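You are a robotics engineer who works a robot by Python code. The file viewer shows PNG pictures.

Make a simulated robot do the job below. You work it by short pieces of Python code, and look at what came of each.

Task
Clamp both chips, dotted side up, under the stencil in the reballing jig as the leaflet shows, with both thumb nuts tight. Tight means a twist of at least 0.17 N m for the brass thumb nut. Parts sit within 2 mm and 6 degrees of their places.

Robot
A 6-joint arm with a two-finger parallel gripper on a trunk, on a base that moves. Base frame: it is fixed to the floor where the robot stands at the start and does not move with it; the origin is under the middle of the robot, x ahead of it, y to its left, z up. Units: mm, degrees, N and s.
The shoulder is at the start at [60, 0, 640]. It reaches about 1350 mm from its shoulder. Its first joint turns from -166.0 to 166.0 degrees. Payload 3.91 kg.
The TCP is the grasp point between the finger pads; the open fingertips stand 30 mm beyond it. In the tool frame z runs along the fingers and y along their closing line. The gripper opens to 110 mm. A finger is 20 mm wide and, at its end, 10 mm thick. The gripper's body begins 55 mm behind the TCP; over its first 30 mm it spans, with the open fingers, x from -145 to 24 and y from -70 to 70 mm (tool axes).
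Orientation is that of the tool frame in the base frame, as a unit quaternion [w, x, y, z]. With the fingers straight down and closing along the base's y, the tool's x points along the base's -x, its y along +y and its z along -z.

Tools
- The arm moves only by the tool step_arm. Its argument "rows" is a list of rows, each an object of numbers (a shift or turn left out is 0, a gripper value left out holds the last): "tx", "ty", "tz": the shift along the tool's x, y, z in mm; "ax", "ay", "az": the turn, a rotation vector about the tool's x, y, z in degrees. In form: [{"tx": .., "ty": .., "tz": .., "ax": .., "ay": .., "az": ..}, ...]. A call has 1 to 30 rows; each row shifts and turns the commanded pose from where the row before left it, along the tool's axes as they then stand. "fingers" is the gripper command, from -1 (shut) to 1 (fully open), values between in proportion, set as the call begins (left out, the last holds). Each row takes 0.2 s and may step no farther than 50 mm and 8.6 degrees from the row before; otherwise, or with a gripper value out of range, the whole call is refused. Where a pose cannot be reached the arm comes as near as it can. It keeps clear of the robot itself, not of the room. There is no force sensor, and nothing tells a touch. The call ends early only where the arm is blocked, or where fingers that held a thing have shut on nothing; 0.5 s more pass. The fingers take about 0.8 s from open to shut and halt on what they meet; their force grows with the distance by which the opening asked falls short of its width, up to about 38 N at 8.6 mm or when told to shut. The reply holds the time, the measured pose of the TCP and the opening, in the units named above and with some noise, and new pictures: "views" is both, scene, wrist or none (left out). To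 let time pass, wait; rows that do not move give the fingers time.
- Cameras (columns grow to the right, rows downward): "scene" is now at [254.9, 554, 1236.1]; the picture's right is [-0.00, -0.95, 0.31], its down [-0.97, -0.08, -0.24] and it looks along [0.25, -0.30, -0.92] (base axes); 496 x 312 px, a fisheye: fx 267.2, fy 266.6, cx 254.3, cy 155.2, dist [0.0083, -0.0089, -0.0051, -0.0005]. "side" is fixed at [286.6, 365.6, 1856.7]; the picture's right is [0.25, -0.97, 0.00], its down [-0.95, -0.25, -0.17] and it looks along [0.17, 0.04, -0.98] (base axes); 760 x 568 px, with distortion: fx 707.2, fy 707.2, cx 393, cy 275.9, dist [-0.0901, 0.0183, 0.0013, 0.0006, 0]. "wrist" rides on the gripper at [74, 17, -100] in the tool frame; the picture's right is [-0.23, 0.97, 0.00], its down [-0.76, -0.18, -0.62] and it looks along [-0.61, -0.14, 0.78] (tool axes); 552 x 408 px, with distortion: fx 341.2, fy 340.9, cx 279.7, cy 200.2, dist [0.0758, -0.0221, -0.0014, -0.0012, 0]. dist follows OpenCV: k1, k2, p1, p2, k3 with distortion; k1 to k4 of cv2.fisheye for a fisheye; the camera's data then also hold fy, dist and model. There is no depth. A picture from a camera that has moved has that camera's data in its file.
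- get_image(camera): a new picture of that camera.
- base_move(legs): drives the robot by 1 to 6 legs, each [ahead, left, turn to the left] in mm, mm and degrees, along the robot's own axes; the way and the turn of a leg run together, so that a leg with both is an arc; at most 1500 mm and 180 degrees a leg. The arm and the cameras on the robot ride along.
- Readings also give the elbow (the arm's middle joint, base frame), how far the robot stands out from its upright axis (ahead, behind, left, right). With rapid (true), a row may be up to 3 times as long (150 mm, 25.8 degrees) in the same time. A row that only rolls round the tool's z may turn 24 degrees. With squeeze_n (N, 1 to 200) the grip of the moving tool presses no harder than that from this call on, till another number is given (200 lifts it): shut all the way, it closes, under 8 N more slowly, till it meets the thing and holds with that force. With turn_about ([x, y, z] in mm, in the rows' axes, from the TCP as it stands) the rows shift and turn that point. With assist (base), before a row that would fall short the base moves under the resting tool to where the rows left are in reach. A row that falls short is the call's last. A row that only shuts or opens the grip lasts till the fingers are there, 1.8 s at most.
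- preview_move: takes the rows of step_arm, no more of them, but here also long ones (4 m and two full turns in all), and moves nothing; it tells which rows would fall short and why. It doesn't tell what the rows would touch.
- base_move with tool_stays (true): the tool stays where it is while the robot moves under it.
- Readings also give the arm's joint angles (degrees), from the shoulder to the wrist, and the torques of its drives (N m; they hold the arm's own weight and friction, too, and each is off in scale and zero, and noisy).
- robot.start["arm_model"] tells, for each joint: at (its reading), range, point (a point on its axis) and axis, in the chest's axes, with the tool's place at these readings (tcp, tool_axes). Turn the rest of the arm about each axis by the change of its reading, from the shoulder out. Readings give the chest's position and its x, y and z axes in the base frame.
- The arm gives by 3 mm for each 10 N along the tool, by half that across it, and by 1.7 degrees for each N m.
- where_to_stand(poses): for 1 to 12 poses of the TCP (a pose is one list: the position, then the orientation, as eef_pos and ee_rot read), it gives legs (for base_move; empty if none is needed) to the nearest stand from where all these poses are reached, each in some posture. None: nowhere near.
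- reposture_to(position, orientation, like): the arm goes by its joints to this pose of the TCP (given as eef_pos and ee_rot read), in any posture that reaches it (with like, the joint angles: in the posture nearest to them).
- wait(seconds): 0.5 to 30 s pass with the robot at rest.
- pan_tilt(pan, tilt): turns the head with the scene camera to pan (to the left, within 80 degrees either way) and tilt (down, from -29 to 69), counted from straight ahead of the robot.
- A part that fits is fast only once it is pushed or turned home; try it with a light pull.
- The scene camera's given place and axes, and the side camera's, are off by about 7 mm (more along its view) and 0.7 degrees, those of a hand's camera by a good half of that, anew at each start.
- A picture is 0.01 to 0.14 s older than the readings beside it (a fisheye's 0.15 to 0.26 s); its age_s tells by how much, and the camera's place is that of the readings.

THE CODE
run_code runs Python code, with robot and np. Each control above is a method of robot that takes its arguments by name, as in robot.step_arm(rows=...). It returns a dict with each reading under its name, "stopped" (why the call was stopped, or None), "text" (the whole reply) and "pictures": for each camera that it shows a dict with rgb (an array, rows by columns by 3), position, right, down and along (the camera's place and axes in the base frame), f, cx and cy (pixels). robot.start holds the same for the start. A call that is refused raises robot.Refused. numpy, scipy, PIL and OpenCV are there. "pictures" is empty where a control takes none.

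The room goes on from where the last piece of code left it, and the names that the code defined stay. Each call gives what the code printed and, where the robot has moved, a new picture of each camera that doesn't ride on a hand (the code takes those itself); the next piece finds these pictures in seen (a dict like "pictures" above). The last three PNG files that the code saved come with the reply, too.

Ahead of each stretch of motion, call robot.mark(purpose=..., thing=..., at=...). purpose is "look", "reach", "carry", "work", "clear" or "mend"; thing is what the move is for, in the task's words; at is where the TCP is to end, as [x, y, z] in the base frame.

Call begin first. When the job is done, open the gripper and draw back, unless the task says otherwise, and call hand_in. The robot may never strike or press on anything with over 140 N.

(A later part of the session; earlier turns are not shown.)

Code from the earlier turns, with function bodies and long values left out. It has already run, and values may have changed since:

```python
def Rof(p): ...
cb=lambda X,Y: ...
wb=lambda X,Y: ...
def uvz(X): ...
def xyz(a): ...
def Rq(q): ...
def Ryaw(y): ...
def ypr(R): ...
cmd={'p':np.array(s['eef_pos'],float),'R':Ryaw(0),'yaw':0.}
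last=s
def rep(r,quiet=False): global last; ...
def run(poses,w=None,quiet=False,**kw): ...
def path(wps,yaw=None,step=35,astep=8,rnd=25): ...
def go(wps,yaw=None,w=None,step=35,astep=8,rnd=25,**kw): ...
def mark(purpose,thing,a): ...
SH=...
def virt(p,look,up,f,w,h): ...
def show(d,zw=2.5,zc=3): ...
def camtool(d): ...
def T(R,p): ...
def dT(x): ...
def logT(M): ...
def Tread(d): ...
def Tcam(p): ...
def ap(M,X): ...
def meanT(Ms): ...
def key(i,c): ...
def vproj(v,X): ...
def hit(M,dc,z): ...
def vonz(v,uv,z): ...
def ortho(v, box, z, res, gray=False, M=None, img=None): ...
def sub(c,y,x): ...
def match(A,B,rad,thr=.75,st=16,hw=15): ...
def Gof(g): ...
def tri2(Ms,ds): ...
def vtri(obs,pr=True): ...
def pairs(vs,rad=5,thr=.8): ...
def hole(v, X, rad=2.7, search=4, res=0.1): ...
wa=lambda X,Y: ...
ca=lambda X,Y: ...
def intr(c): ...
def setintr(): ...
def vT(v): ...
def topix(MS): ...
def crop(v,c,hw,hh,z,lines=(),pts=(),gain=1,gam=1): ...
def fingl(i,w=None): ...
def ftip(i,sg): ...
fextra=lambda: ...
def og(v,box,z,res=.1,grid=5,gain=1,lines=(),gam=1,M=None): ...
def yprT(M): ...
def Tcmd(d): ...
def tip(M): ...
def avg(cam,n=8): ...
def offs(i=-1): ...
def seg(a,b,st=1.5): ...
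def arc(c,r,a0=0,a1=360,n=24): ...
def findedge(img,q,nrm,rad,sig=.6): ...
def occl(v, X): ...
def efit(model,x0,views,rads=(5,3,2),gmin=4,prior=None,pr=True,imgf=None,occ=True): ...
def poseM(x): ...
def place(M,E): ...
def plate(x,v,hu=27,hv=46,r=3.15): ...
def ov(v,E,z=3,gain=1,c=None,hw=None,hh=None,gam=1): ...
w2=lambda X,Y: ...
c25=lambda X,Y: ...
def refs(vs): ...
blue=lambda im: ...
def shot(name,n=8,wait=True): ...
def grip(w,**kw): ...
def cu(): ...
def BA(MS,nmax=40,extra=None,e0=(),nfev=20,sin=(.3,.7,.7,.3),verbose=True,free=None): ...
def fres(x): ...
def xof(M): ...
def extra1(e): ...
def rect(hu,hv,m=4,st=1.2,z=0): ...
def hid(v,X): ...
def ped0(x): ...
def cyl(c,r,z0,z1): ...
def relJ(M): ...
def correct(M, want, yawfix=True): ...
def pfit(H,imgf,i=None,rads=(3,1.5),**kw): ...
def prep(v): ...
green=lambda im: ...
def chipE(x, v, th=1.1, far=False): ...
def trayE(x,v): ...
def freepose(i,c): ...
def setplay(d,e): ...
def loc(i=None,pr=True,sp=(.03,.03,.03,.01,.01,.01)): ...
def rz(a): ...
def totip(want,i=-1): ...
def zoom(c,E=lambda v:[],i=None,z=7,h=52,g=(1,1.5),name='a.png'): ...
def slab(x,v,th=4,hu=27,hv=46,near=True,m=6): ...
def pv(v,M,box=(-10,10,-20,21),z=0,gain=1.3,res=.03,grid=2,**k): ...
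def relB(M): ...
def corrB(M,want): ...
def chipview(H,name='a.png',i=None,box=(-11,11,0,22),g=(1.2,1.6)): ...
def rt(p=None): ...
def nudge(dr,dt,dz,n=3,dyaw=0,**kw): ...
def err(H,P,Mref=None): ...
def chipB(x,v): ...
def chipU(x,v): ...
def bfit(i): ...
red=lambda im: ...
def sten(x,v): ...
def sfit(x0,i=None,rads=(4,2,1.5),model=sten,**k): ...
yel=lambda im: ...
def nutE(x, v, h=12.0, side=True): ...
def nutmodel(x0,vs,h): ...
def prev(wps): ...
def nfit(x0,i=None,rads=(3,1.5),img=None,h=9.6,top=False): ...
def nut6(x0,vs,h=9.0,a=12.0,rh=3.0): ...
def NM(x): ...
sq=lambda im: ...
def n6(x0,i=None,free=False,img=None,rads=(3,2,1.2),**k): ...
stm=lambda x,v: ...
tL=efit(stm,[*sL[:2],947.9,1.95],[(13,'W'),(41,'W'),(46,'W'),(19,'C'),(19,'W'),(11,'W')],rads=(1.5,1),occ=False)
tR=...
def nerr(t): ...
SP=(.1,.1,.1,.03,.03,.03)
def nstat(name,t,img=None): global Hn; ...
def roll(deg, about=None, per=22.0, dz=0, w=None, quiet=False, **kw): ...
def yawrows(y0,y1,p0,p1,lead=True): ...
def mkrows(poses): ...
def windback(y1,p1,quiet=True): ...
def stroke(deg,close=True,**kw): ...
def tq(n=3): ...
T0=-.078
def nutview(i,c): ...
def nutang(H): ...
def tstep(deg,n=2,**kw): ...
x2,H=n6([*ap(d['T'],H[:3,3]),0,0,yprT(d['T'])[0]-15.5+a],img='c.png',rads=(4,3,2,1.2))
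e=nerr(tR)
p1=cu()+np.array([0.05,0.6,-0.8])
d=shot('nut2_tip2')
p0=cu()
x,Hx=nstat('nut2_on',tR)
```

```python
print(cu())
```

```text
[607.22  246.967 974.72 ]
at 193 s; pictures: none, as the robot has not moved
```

```python
mark('work','brass thumb nut',[tR[0],tR[1],971])
Hn=Hx.copy()
roll(330,about=[-0.55,0.1,0],dz=-0.4)
x,H=nstat('nut2_s1',tR); print(cu())
```

```text
t 196.9 stop None uvz [603.952 247.295 974.7  ] err [-3.099  0.093  0.38 ] ypr [-124.205    0.074   -0.336] w 23.1
   q [-41.5, 1.0, 0.0, 99.0, -0.4, 79.9, 165.6] tau [-5.35, -26.31, -0.67, -24.96, 1.54, 0.23, -0.12]
t 197.4 stop None uvz [604.048 247.268 974.7  ] err [-3.003  0.066  0.38 ] ypr [-124.205    0.049   -0.224] w 23.1
   q [-41.5, 1.0, 0.0, 99.0, -0.3, 79.9, 165.6] tau [-6.19, -27.48, -0.85, -24.68, 1.3, 0.11, -0.03]
shot 68 nut2_s1
loc px 0.038 {'W': 833, 'C': 1870} tip [604.86  247.496 944.559] ypr [-124.06    -0.061   -0.243] tip-cmd [-2.191  0.294  0.239] vs reading [ 0.844  0.356 -0.141] play [-0.276 -0.046  0.091 -0.038  0.096 -0.035]
  fit [ 604.717  247.295  952.617    0.768   -0.171 -144.443] n [105, 110] mad px 0.344
68 top in tool [-0.268  0.081 21.943] axis lean in tool [-0.833  0.62 ] flat vs fingers -4.88
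== nut top z 952.62 gap to frame 3.22 on stud 8.60 xy [0.084 0.081] tilt [ 0.768 -0.171]
[607.051 247.202 974.32 ]
at 197 s; pictures: scene, side
```

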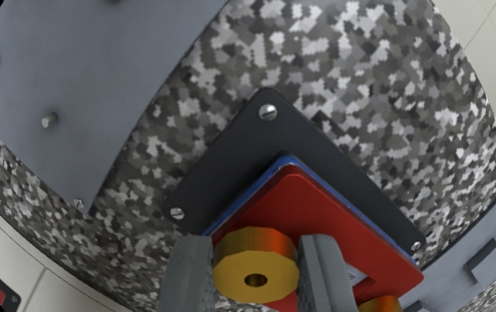

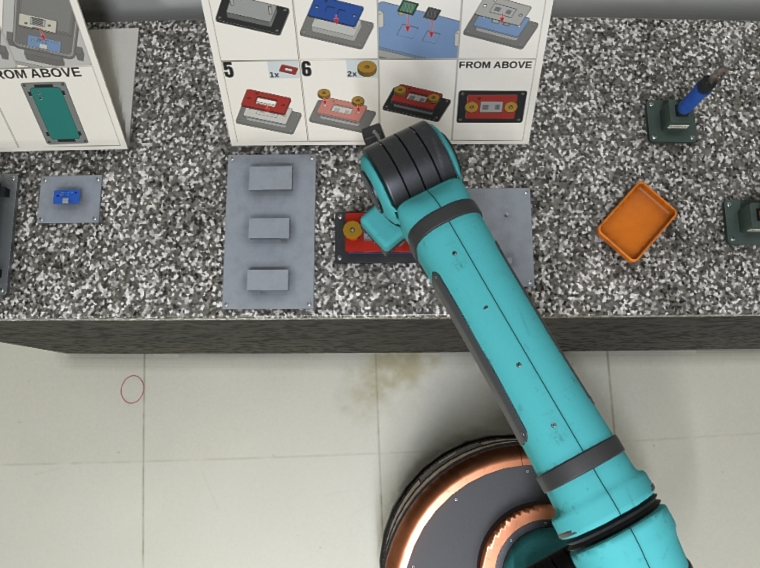

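```python
CR=(606.35,246.25)
windback(206,[*CR,cu()[2]]); r=stroke(330)
Hn=H.copy(); Hn0=H.copy()
x,H=nstat('nut2_s2',tR); print(cu())
```

```text
t 205.9 stop None uvz [603.144 247.    974.6  ] err [-3.206  0.75   1.196] ypr [-124.205    0.025   -0.112] w 23.1
   q [-41.3, 0.9, 0.0, 99.3, -0.2, 79.6, 165.5] tau [-2.27, -27.7, -0.99, -23.45, 0.29, 0.43, -0.06]
t 206.4 stop None uvz [603.144 247.    974.6  ] err [-3.206  0.75   1.196] ypr [-124.307    0.112    0.025] w 23.1
   q [-41.3, 0.8, 0.0, 99.3, -0.2, 79.6, 165.7] tau [-1.68, -28.16, -1.09, -22.59, 0.46, 0.93, -0.04]
shot 69 nut2_s2
loc px 0.038 {'W': 822, 'C': 1854} tip [604.357 247.021 943.393] ypr [-124.286    0.018   -0.032] tip-cmd [-1.993  0.771 -0.01 ] vs reading [ 1.204  0.038 -1.207] play [-0.259 -0.07   0.081 -0.046  0.091 -0.034]
  fit [ 604.743  247.25   951.734    0.723   -0.331 -143.828] n [105, 112] mad px 0.32
69 top in tool [ 0.441  0.08  21.66 ] axis lean in tool [-0.727  0.375] flat vs fingers -4.04
== nut top z 951.73 gap to frame 2.33 on stud 9.48 xy [0.111 0.036] tilt [ 0.723 -0.331]
[606.35  246.25  973.404]
at 206 s; pictures: scene, side
```

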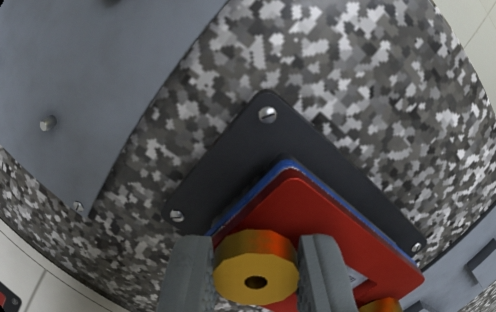

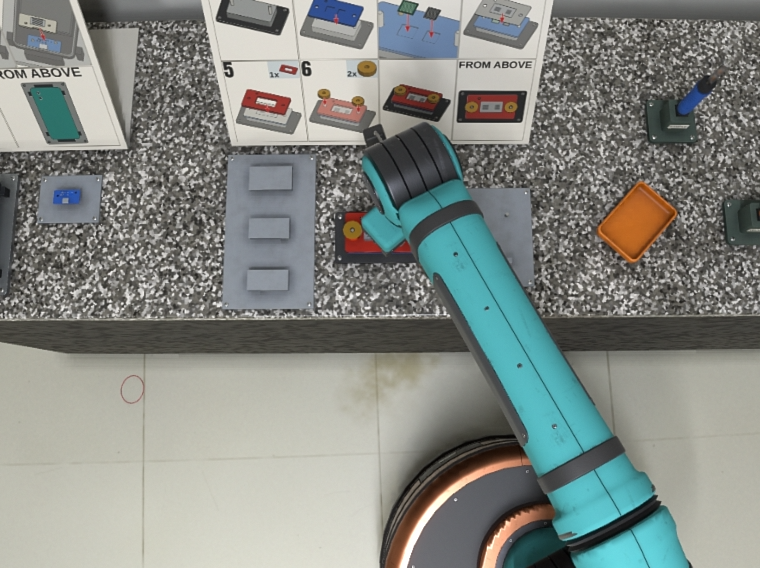

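```python
CR=(606.45,246.35)
windback(206,[*CR,cu()[2]]); r=stroke(330)
Hn=H.copy()
x,H=nstat('nut2_s3',tR); print(cu())
assert x[2]-949.4>1.15
windback(206,[*CR,cu()[2]]); r=stroke(330)
Hn=H.copy()
x,H=nstat('nut2_s4',tR); print(cu()); show(SH[-1],2,2.5)
```

```text
t 215.1 stop None uvz [603.465 248.156 973.6  ] err [-2.985  1.806  1.113] ypr [-124.307   -0.087   -0.136] w 23.3
   q [-41.3, 1.0, 0.0, 99.3, -0.2, 79.8, 165.7] tau [-0.03, -25.65, -0.73, -24.25, -0.14, -0.14, -0.05]
t 215.6 stop None uvz [603.465 248.156 973.6  ] err [-2.985  1.806  1.113] ypr [-124.205   -0.063   -0.248] w 23.3
   q [-41.3, 1.0, 0.0, 99.3, -0.2, 79.8, 165.6] tau [0.07, -25.69, -0.87, -24.12, -0.05, -0.27, -0.14]
shot 70 nut2_s3
loc px 0.037 {'W': 798, 'C': 1852} tip [604.237 246.874 942.576] ypr [-124.167   -0.182   -0.202] tip-cmd [-2.213  0.524  0.089] vs reading [ 0.867 -1.177 -1.024] play [-0.261 -0.07   0.066 -0.046  0.094 -0.035]
  fit [ 604.732  247.19   950.781   -0.039   -0.566 -138.301] n [106, 115] mad px 0.314
70 top in tool [ 0.543  0.085 21.792] axis lean in tool [-0.676 -0.36 ] flat vs fingers 1.37
== nut top z 950.78 gap to frame 1.38 on stud 10.44 xy [ 0.099 -0.025] tilt [-0.039 -0.566]
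[606.45  246.35  972.487]
t 224.0 stop None uvz [604.091 247.049 971.4  ] err [-2.359  0.699 -0.17 ] ypr [-124.205    0.224    0.049] w 23.4
   q [-41.3, 0.8, 0.0, 99.5, -0.1, 79.3, 165.6] tau [-0.79, -28.39, -0.79, -22.38, 0.14, 0.9, -0.17]
t 224.6 stop None uvz [604.091 247.049 971.4  ] err [-2.359  0.699 -0.17 ] ypr [-124.563    0.224    0.049] w 23.4
   q [-41.3, 0.8, 0.0, 99.5, -0.1, 79.3, 165.8] tau [-2.24, -27.67, -0.64, -22.47, 0.48, 1.18, -0.19]
shot 71 nut2_s4
loc px 0.038 {'W': 790, 'C': 1829} tip [604.583 247.255 941.416] ypr [-124.475    0.109    0.106] tip-cmd [-1.867  0.905 -0.154] vs reading [0.435 0.15  0.016] play [-0.264  0.046  0.093 -0.039  0.082 -0.1  ]
  fit [ 604.676  247.221  949.901    0.893   -0.307 -136.063] n [106, 114] mad px 0.346
71 top in tool [ 0.072  0.084 21.516] axis lean in tool [-0.658  0.475] flat vs fingers 3.91
== nut top z 949.90 gap to frame 0.50 on stud 11.32 xy [0.044 0.007] tilt [ 0.893 -0.307]
[606.45 246.35 971.57]
at 225 s; pictures: scene, side, a.png, b.png
```

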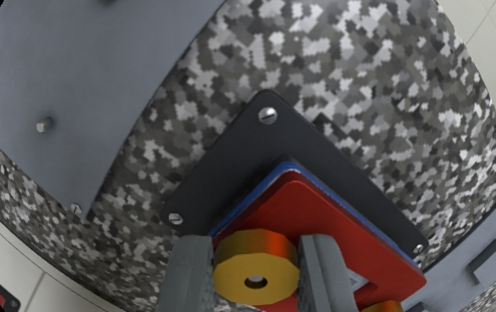

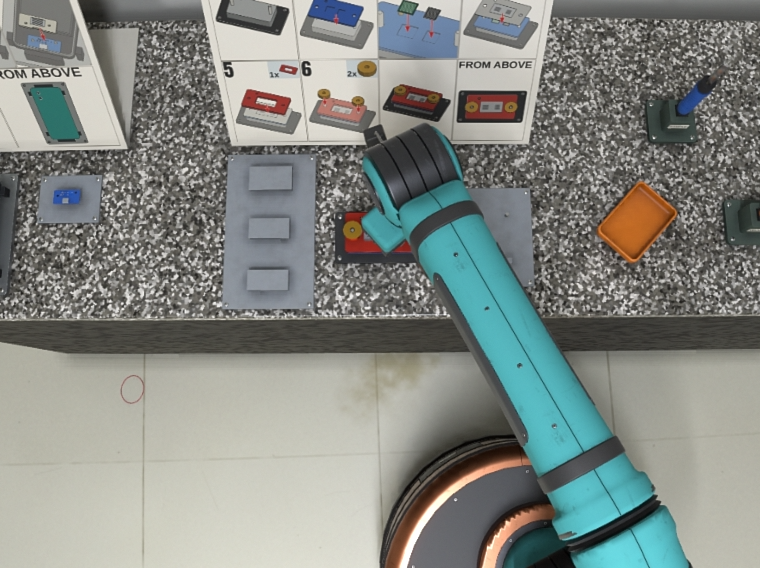

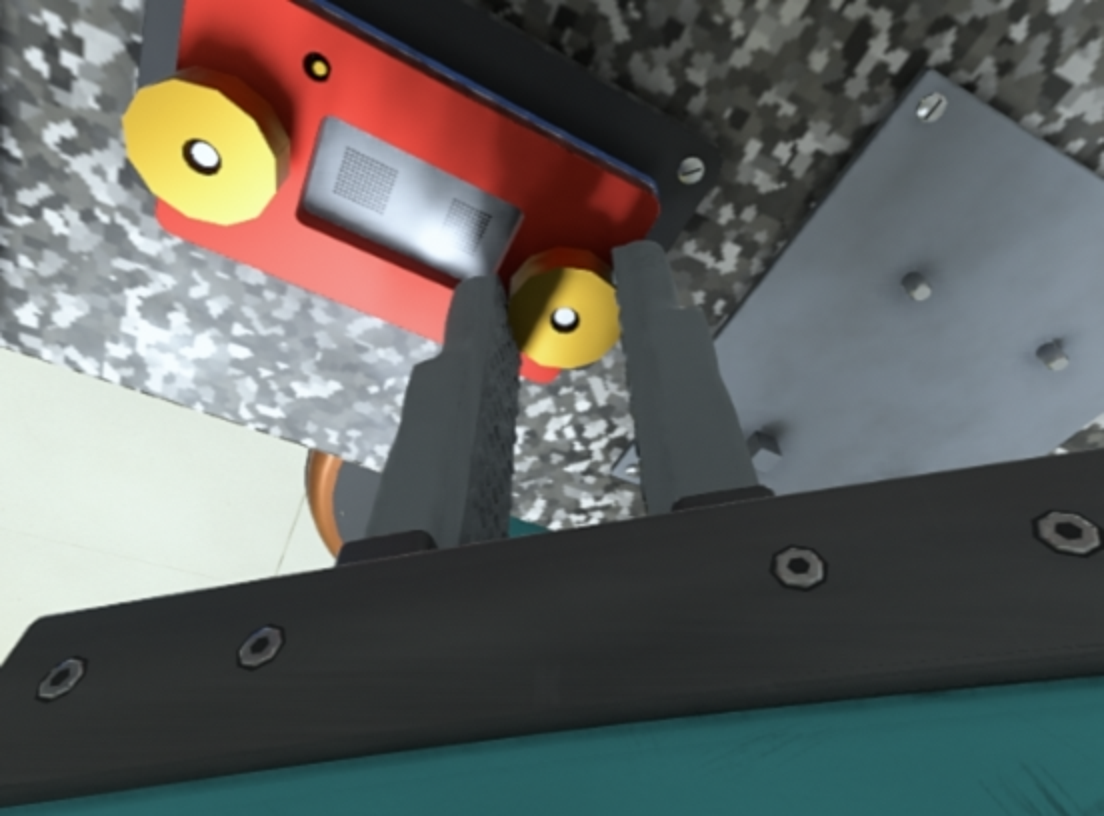

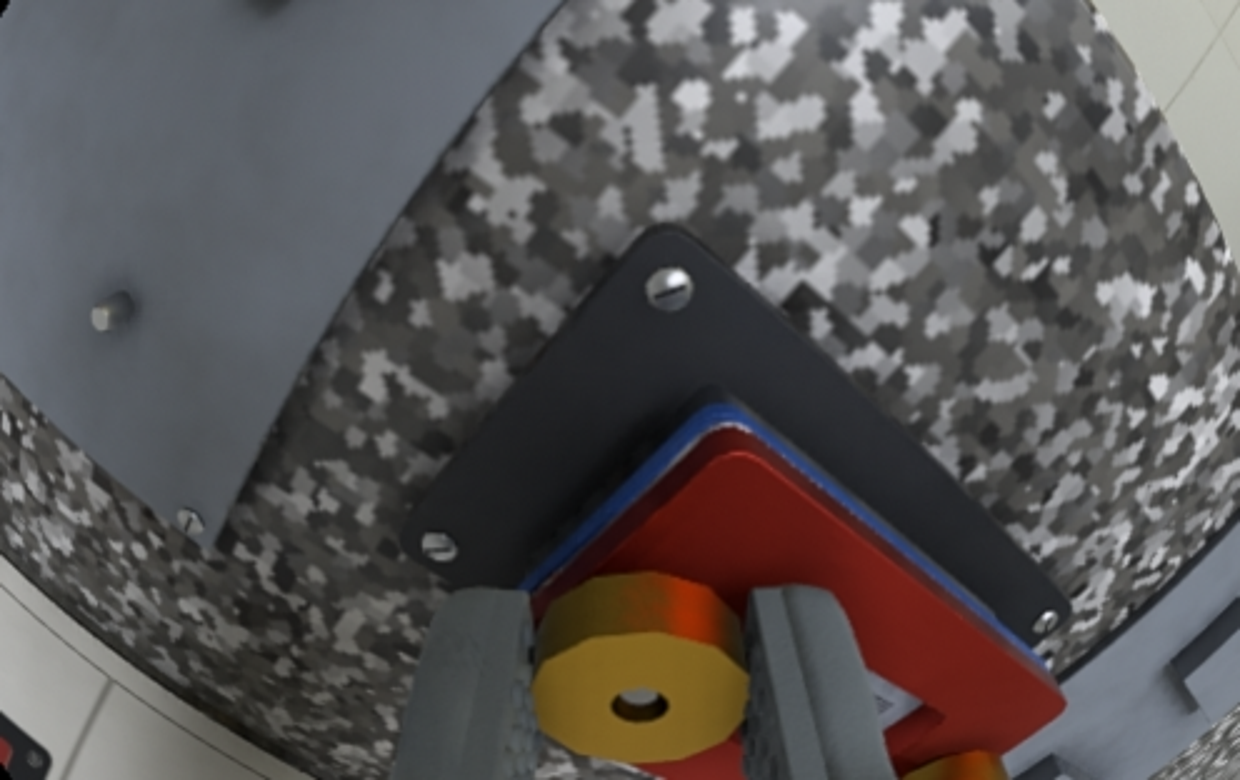

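```python
windback(123.5,[*CR,cu()[2]]); r=stroke(140,squeeze_n=200)
Hn=H.copy()
x,H=nstat('nut2_s5',tR); print(cu(), 'torque',last['joint torques'][6]-T0, r['joint torques'][6]-T0)
```

```text
t 230.6 stop None uvz [604.022 247.172 970.9  ] err [-2.428  0.822 -0.282] ypr [-16.325   0.092   0.21 ] w 23.0
   q [-41.3, 0.9, 0.0, 99.5, 0.1, 79.2, 57.5] tau [-1.26, -26.6, -0.91, -23.96, -0.07, 0.39, -0.09]
t 231.1 stop None uvz [604.022 247.172 970.9  ] err [-2.428  0.822 -0.282] ypr [-16.438   0.092   0.21 ] w 23.0
   q [-41.3, 0.9, 0.0, 99.5, 0.1, 79.2, 57.6] tau [-0.48, -27.18, -1.01, -24.13, 0.07, 0.06, -0.04]
shot 72 nut2_s5
loc px 0.036 {'W': 1952, 'C': 1885} tip [604.378 247.232 940.906] ypr [-16.34    0.212   0.041] tip-cmd [-2.072  0.882 -0.276] vs reading [0.245 0.039 0.006] play [-0.044  0.007  0.079 -0.016  0.04  -0.019]
  fit [604.684 247.167 949.471   0.591   0.686 -32.934] n [103, 105] mad px 0.31
72 top in tool [-0.318  0.128 21.436] axis lean in tool [-1.054  0.007] flat vs fingers -1.09
== nut top z 949.47 gap to frame 0.07 on stud 11.75 xy [ 0.052 -0.047] tilt [0.591 0.686]
[606.45  246.35  971.182] torque 0.038 -0.011999999999999997
at 231 s; pictures: scene, side
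```

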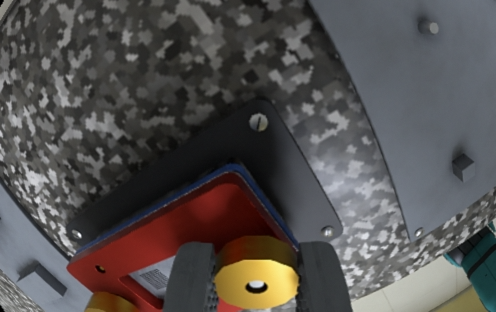

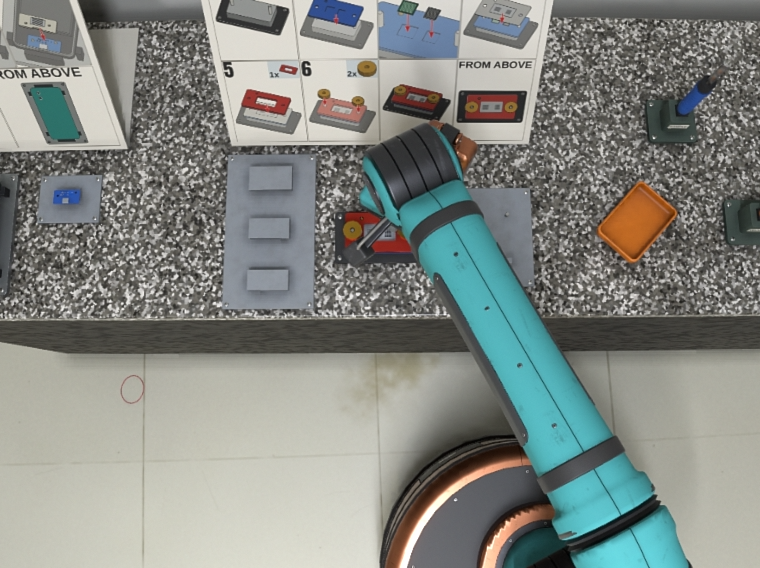

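```python
for k in range(4):
    t,a=tstep(18,n=2)
    if t>0.08 or abs(a)>2: break
```

```text
yaw cmd -34.5 lag 0.06 torque first 0.35 mean 0.24 w 23.0 slip 27.6 [-2.09, -26.74, -0.64, -23.6, 0.33, -0.11, 0.05]
at 232 s; pictures: scene, side
```

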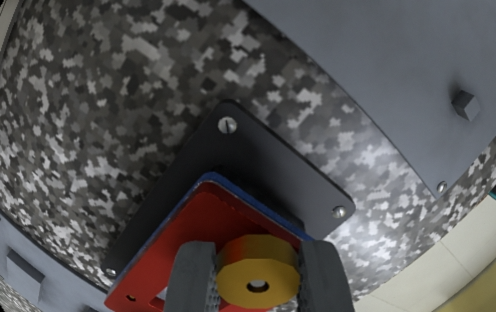

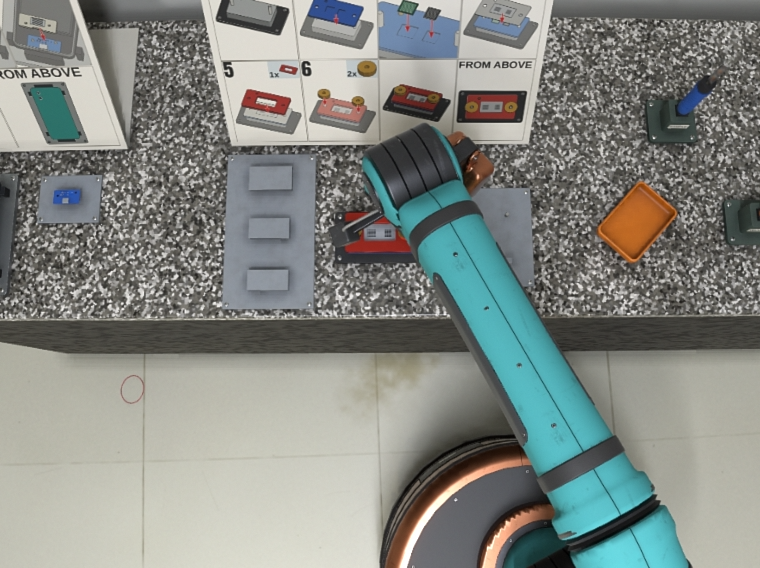

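```python
t,a=tstep(9,n=3)
```

```text
yaw cmd -43.5 lag 0.07 torque first 0.27 mean 0.24 w 22.9 slip 0.9 [0.6, -27.51, -0.59, -23.1, -0.07, 1.08, 0.13]
at 234 s; pictures: scene, side
```

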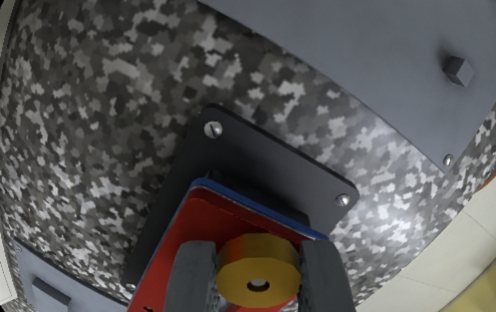

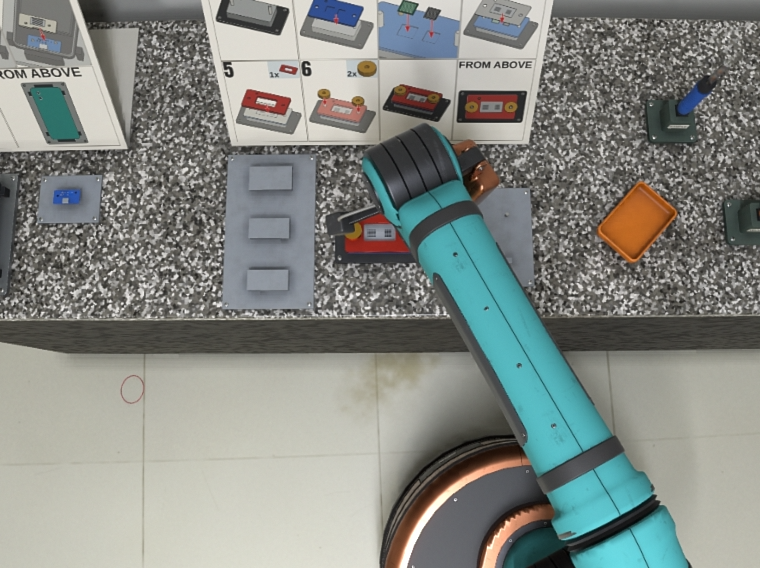

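```python
t,a=tstep(9,n=3)
```

```text
yaw cmd -52.5 lag 0.14 torque first 0.33 mean 0.34 w 23.5 slip 5.9 [0.01, -27.91, -0.93, -23.06, -0.21, 1.36, 0.27]
at 235 s; pictures: scene, side
```

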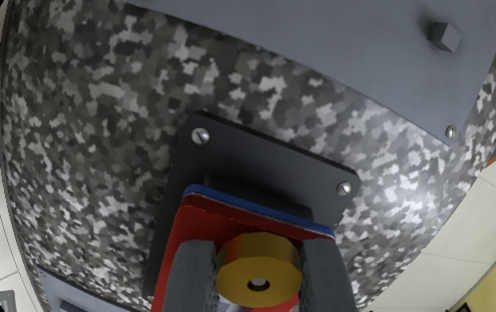

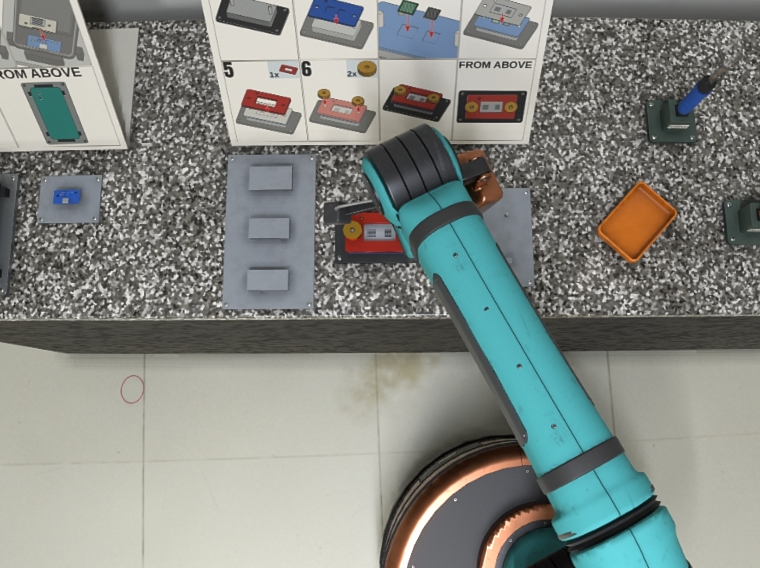

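```python
Hn=H.copy()
x,H2=nstat('nut2_tight',tR); print('torque',last['joint torques'][6]-T0, cmd['yaw']); show(SH[-1],2,2.5)
```

```text
t 236.0 stop None uvz [603.835 246.497 970.9  ] err [-2.615  0.147 -0.282] ypr [-52.361   0.152   0.171] w 23.5
   q [-41.3, 0.8, 0.0, 99.6, 0.0, 79.1, 93.8] tau [-0.14, -28.32, -0.68, -22.42, -0.52, 0.59, 0.14]
shot 73 nut2_tight
loc px 0.035 {'W': 2138, 'C': 3009} tip [604.295 247.776 940.822] ypr [-52.391   0.265   0.04 ] tip-cmd [-2.155  1.426 -0.359] vs reading [ 0.322  1.258 -0.078] play [-0.122  0.003  0.074  0.006  0.033 -0.029]
  fit [604.671 247.24  949.504   0.499   0.685 -62.314] n [106, 116] mad px 0.201
73 top in tool [-0.647  0.186 21.32 ] axis lean in tool [-0.783  0.708] flat vs fingers 5.58
== nut top z 949.50 gap to frame 0.10 on stud 11.71 xy [0.038 0.026] tilt [0.499 0.685]
torque 0.21800000000000003 -52.5
at 236 s; pictures: scene, side, a.png, b.png
```

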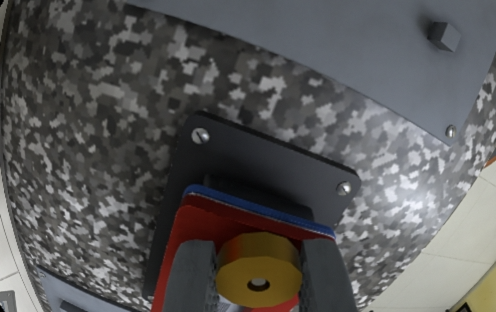

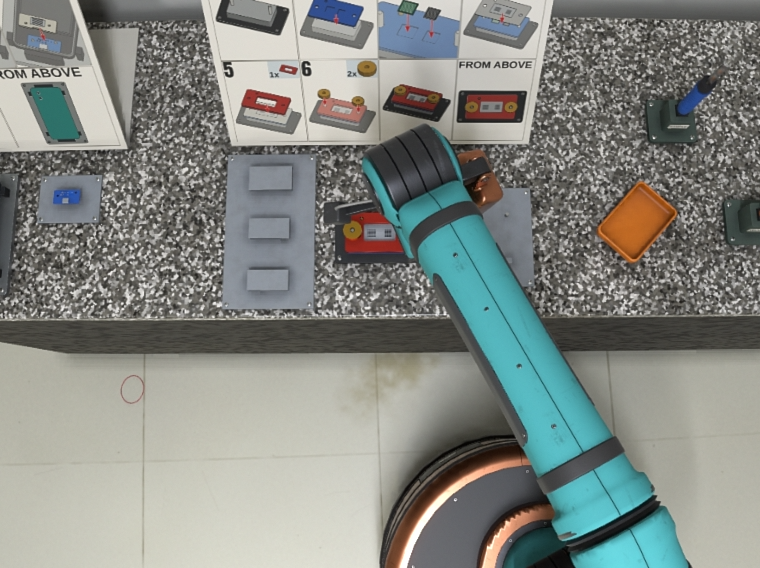

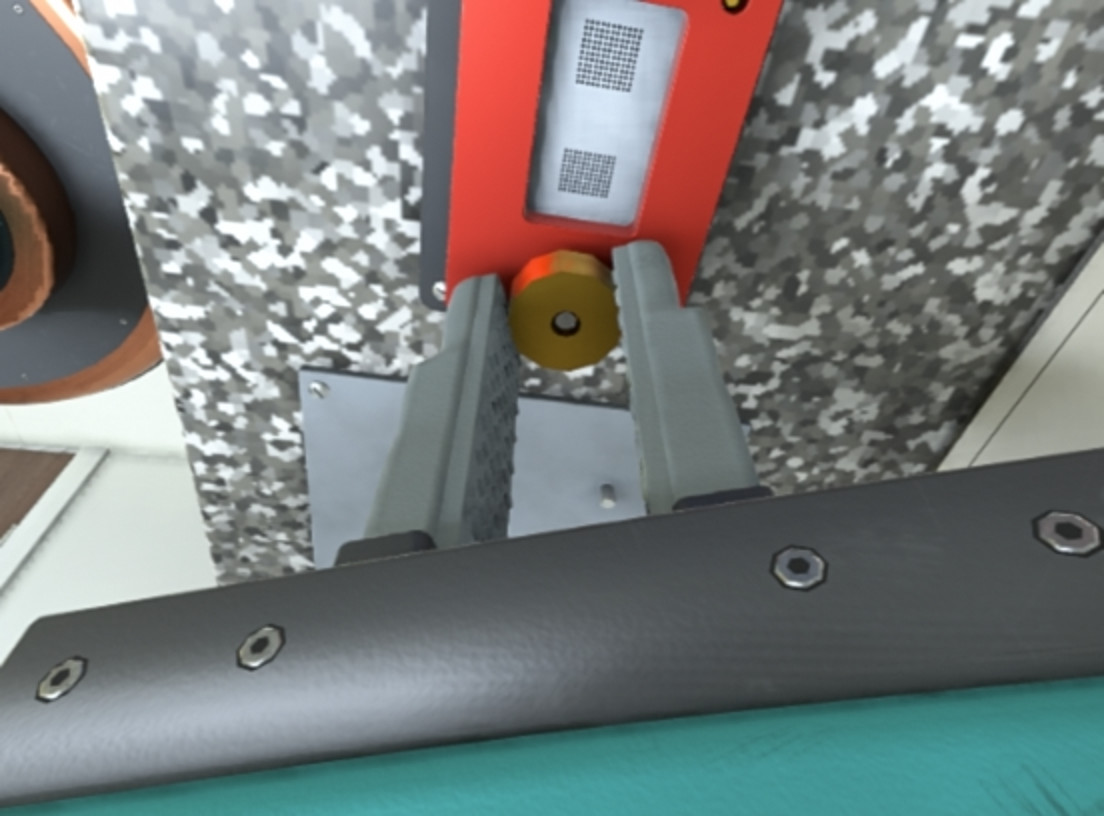

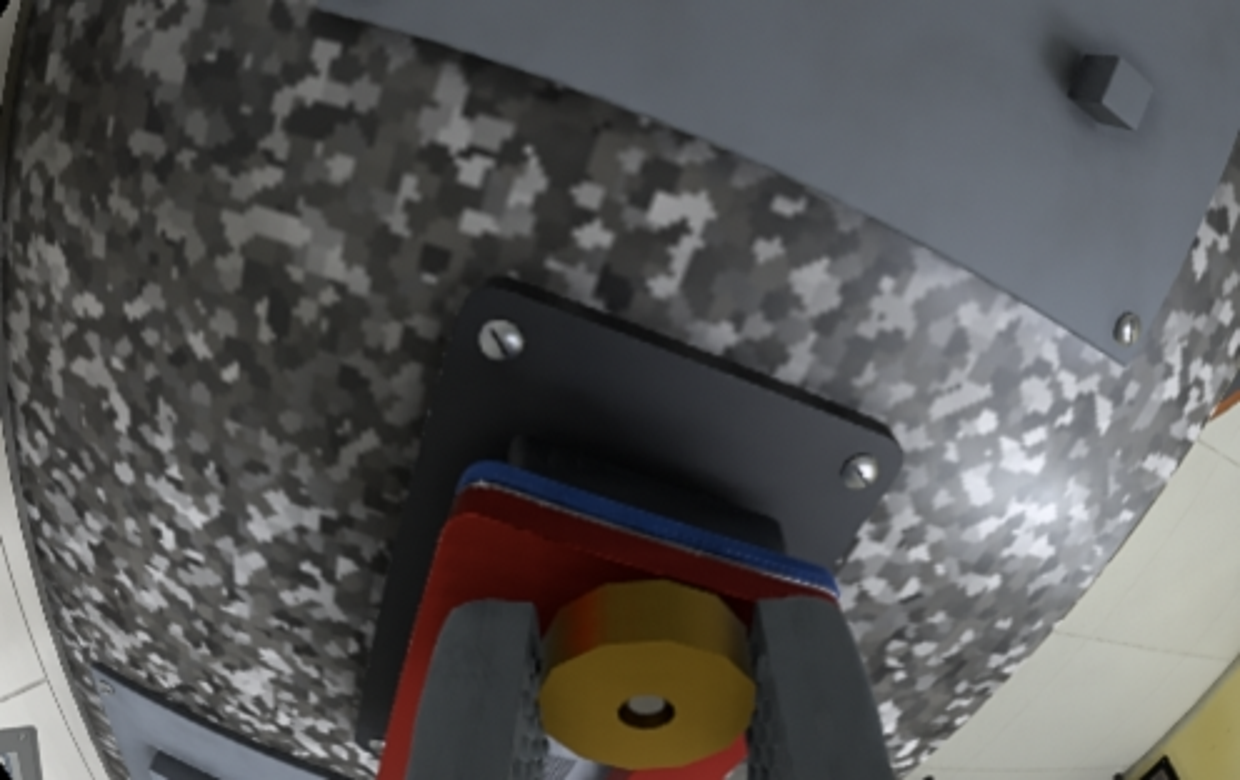

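```python
H=H2.copy(); t,a=tstep(4,n=4)
```

```text
yaw cmd -56.5 lag 0.04 torque first 0.28 mean 0.18 w 23.7 slip 9.4 [1.27, -27.5, -0.95, -22.92, -0.34, 2.0, 0.03]
at 238 s; pictures: scene, side
```

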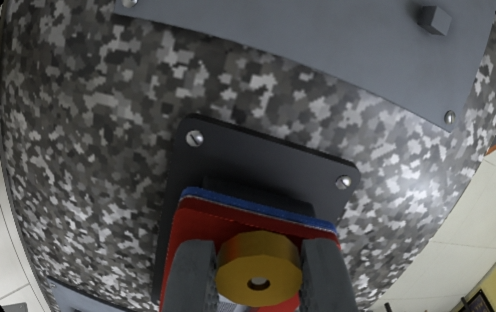

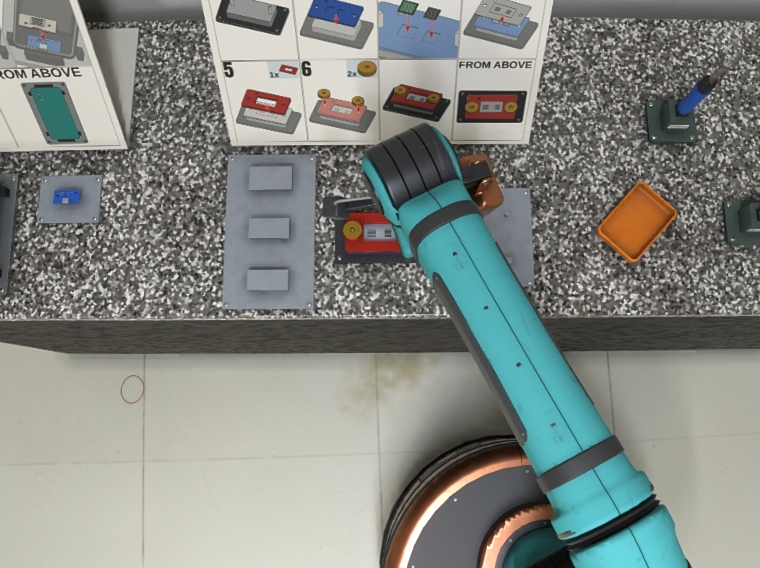

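```python
p0=cu(); pe=p0+np.array([-35,0,110])
mark('clear','brass thumb nut',pe)
grip(34)
go([p0+np.array([0,0,35]),pe],w=44,step=20)
d=shot('final'); loc(sp=SP); show(d,2,2.5)
```

```text
t 238.8 stop None uvz [603.915 246.786 970.2  ] err [-2.535  0.436 -0.982] ypr [-56.974   0.08    0.082] w 33.5
   q [-41.3, 0.9, 0.0, 99.5, 0.1, 79.3, 98.2] tau [-0.63, -27.18, -0.64, -25.19, -0.19, 0.17, -0.09]
t 240.5 stop None uvz [ 568.66   247.639 1080.5  ] err [-2.79   1.289 -0.682] ypr [-56.974   0.      0.   ] w 43.9
   q [-42.8, -2.0, 0.0, 91.2, 0.1, 90.7, 99.7] tau [-0.07, -23.6, -0.96, -24.62, -0.05, 0.22, -0.1]
t 241.0 stop None uvz [ 568.784  247.708 1080.4  ] err [-2.666  1.358 -0.782] ypr [-56.974   0.      0.   ] w 43.9
   q [-42.8, -2.0, 0.0, 91.2, 0.1, 90.7, 99.7] tau [-0.59, -24.42, -1.36, -25.03, -0.06, 0.02, -0.07]
shot 74 final
loc px 0.032 {'W': 2996, 'C': 3784} tip [ 569.586  247.495 1050.313] ypr [-56.851  -0.14   -0.042] tip-cmd [-1.864  1.145 -0.868] vs reading [ 0.875 -0.191 -0.087] play [-0.05  -0.139 -0.245  0.003  0.067 -0.026]
at 241 s; pictures: scene, side, a.png, b.png
```

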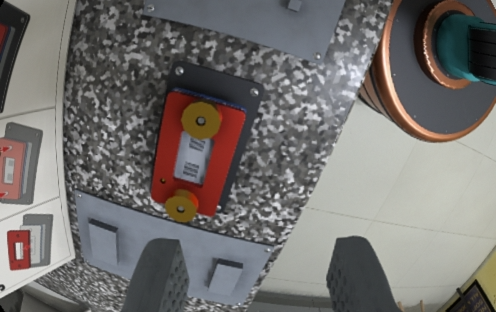

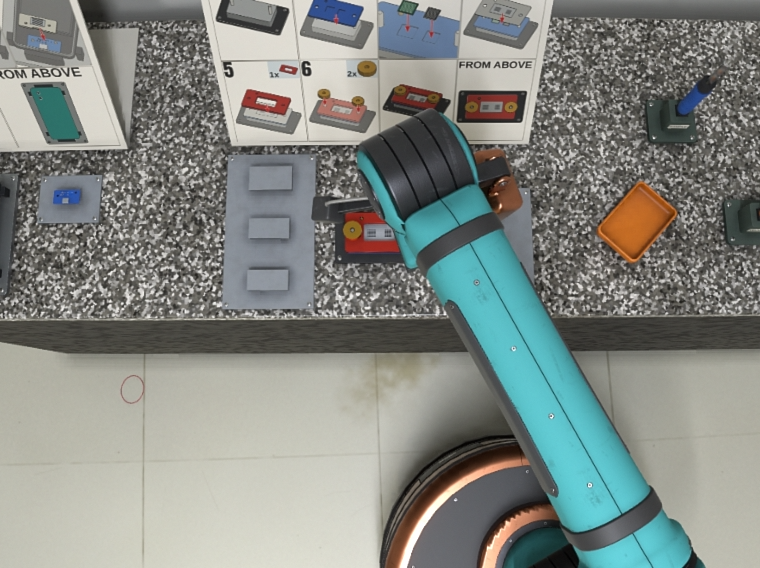

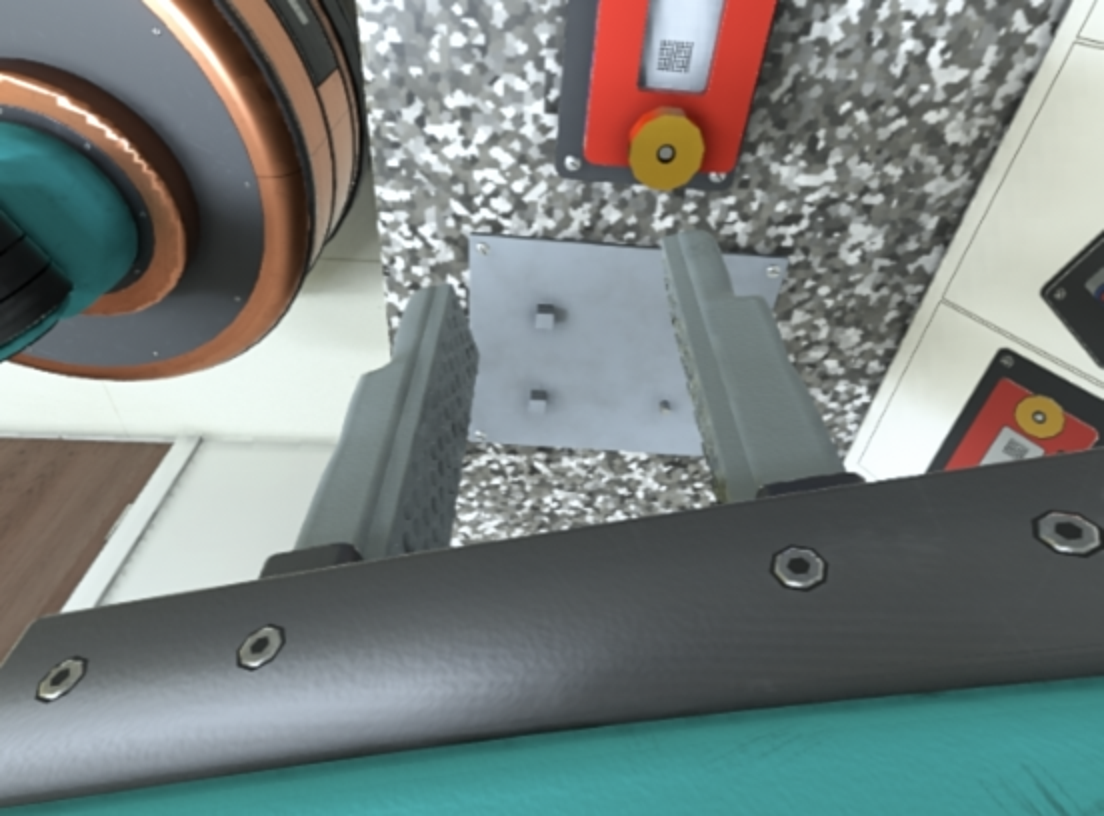

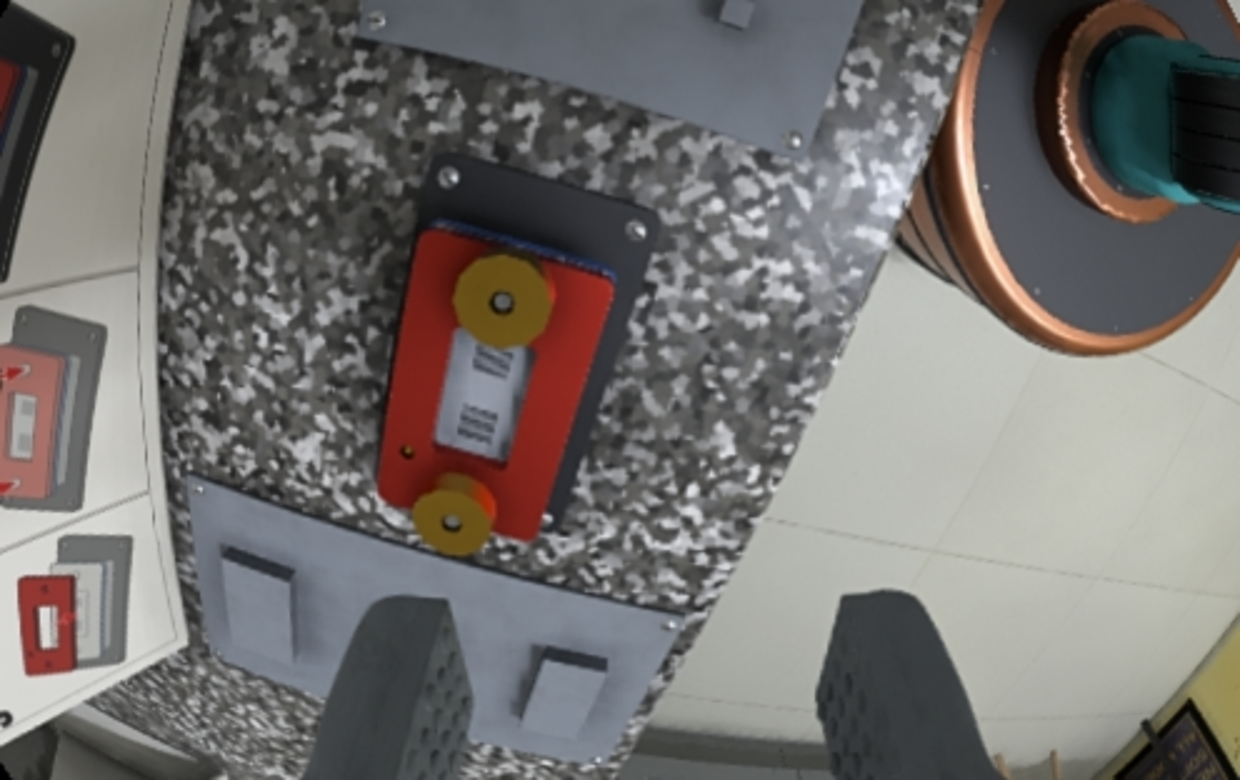

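```python
def nang(i,t,cams):
    out=[]
    for c in cams:
        v=(i,c); best=None
        for a0 in (0,5,10,15,20,25):
            try:
                x0=np.r_[t[0]+.05,t[1],949.48,0,0,a0]; m=nut6(x0,[v],a=12.07)
                x=efit(m,x0,[v],rads=(2.5,1.5,1,1),imgf=sq,gmin=2.5,prior=(3,3,.05,.02,.02,30),pr=False)
                E=m(x,v); q=vproj(v,E[:,:3]); tt=vproj(v,E[:,:3]+.1*E[:,3:])-q; tt/=np.linalg.norm(tt,axis=1)[:,None]; nr=np.c_[-tt[:,1],tt[:,0]]
                e,g=findedge(sq(SH[i][c]['rgb']),q,nr,1.5); sc=np.mean(np.minimum(np.linalg.norm(e-q,axis=1),.7)[24:])
                if best is None or sc<best[0]: best=(round(sc,3),round(x[5]%30,1),np.round(x[:2]-t[:2],2))
            except Exception as ex: pass
        out.append((c,best))
    return out
for i in (73,74): print('R',i,nang(i,tR,'WC'))
for i in (64,67,68,71,74): print('L',i,nang(i,tL,'WC' if i in(64,67) else 'W' if i<74 else 'C'))
s0=robot.start['pictures']['side']['rgb']; s1=robot.get_image(camera='side')['pictures']['side']['rgb']
from PIL import Image
Image.fromarray(np.vstack([s0[:340],s1[:340]])).resize((1330,1190),Image.LANCZOS).save('cmp.png')
```

```text
R 73 [('W', (np.float64(0.237), np.float64(28.1), array([0.06, 0.06]))), ('C', (np.float64(0.193), np.float64(28.1), array([ 0.2 , -0.52])))]
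R 74 [('W', (np.float64(0.262), np.float64(27.1), array([0.21, 0.12]))), ('C', (np.float64(0.295), np.float64(27.7), array([ 0.19, -0.13])))]
L 64 [('W', (np.float64(0.228), np.float64(12.3), array([ 0.46, -0.5 ]))), ('C', (np.float64(0.117), np.float64(12.4), array([-0.02, -0.04])))]
L 67 [('W', (np.float64(0.184), np.float64(13.1), array([ 0.34, -0.41]))), ('C', (np.float64(0.144), np.float64(13.1), array([-0.05,  0.04])))]
L 68 [('W', (np.float64(0.17), np.float64(12.2), array([ 0.62, -0.33])))]
L 71 [('W', (np.float64(0.17), np.float64(12.7), array([ 0.59, -0.31])))]
L 74 [('C', (np.float64(0.29), np.float64(11.0), array([-0.02, -0.08])))]
at 241 s; pictures: cmp.png
```

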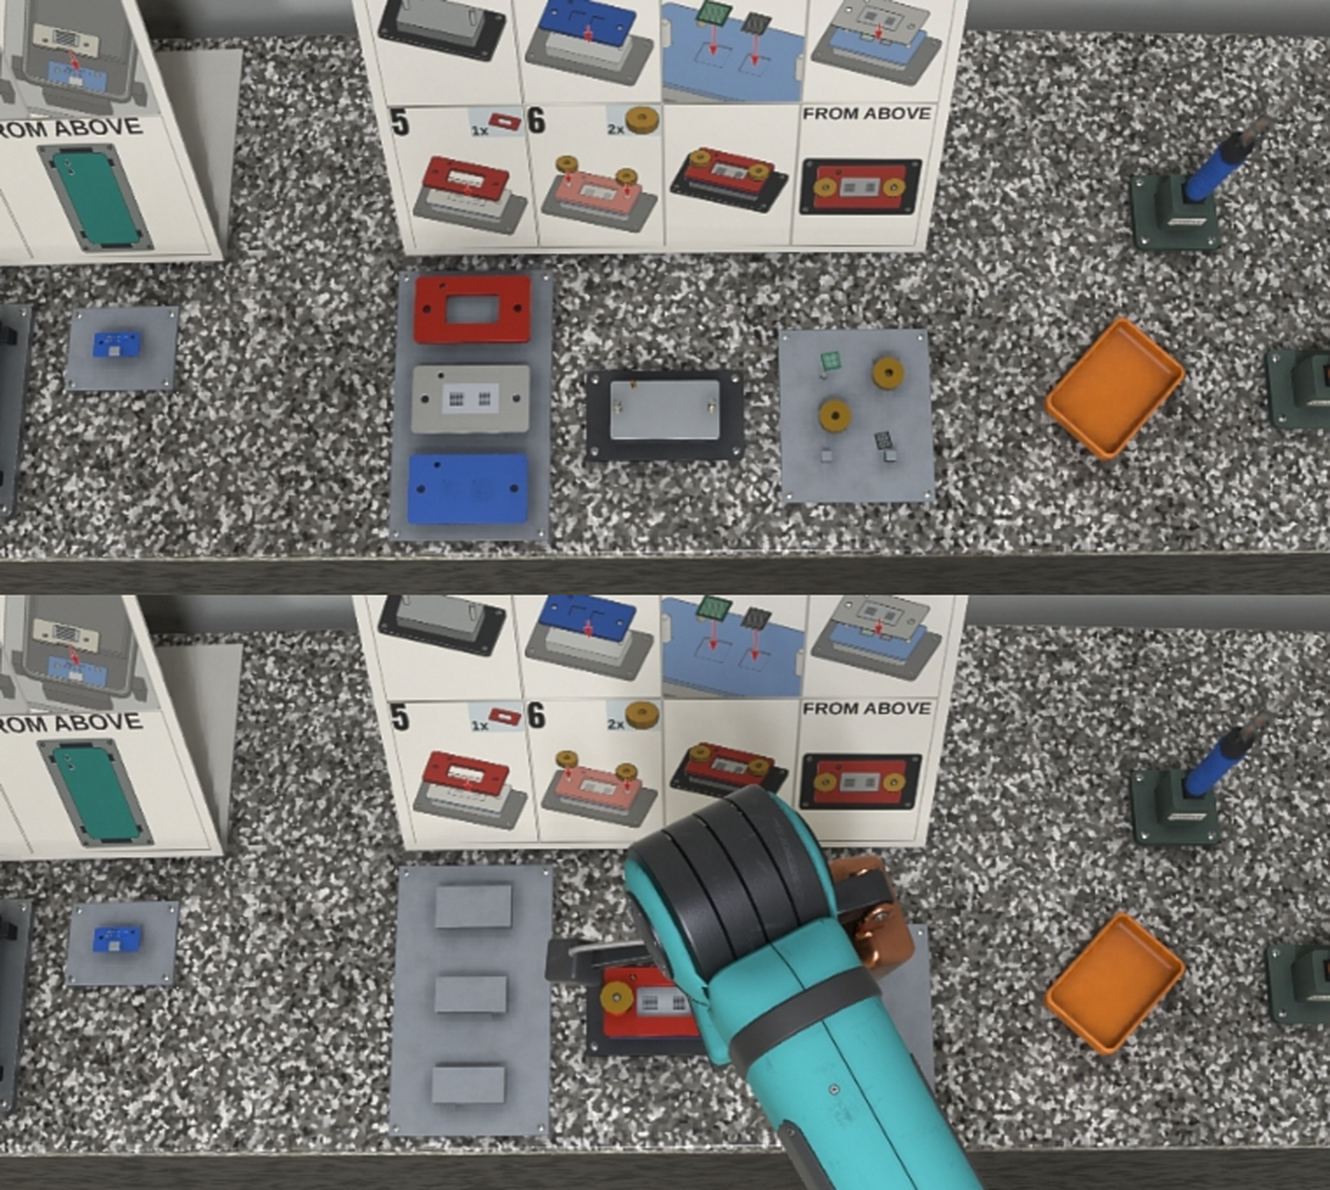

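Request:
hand_in()

```text
Handed in.
```

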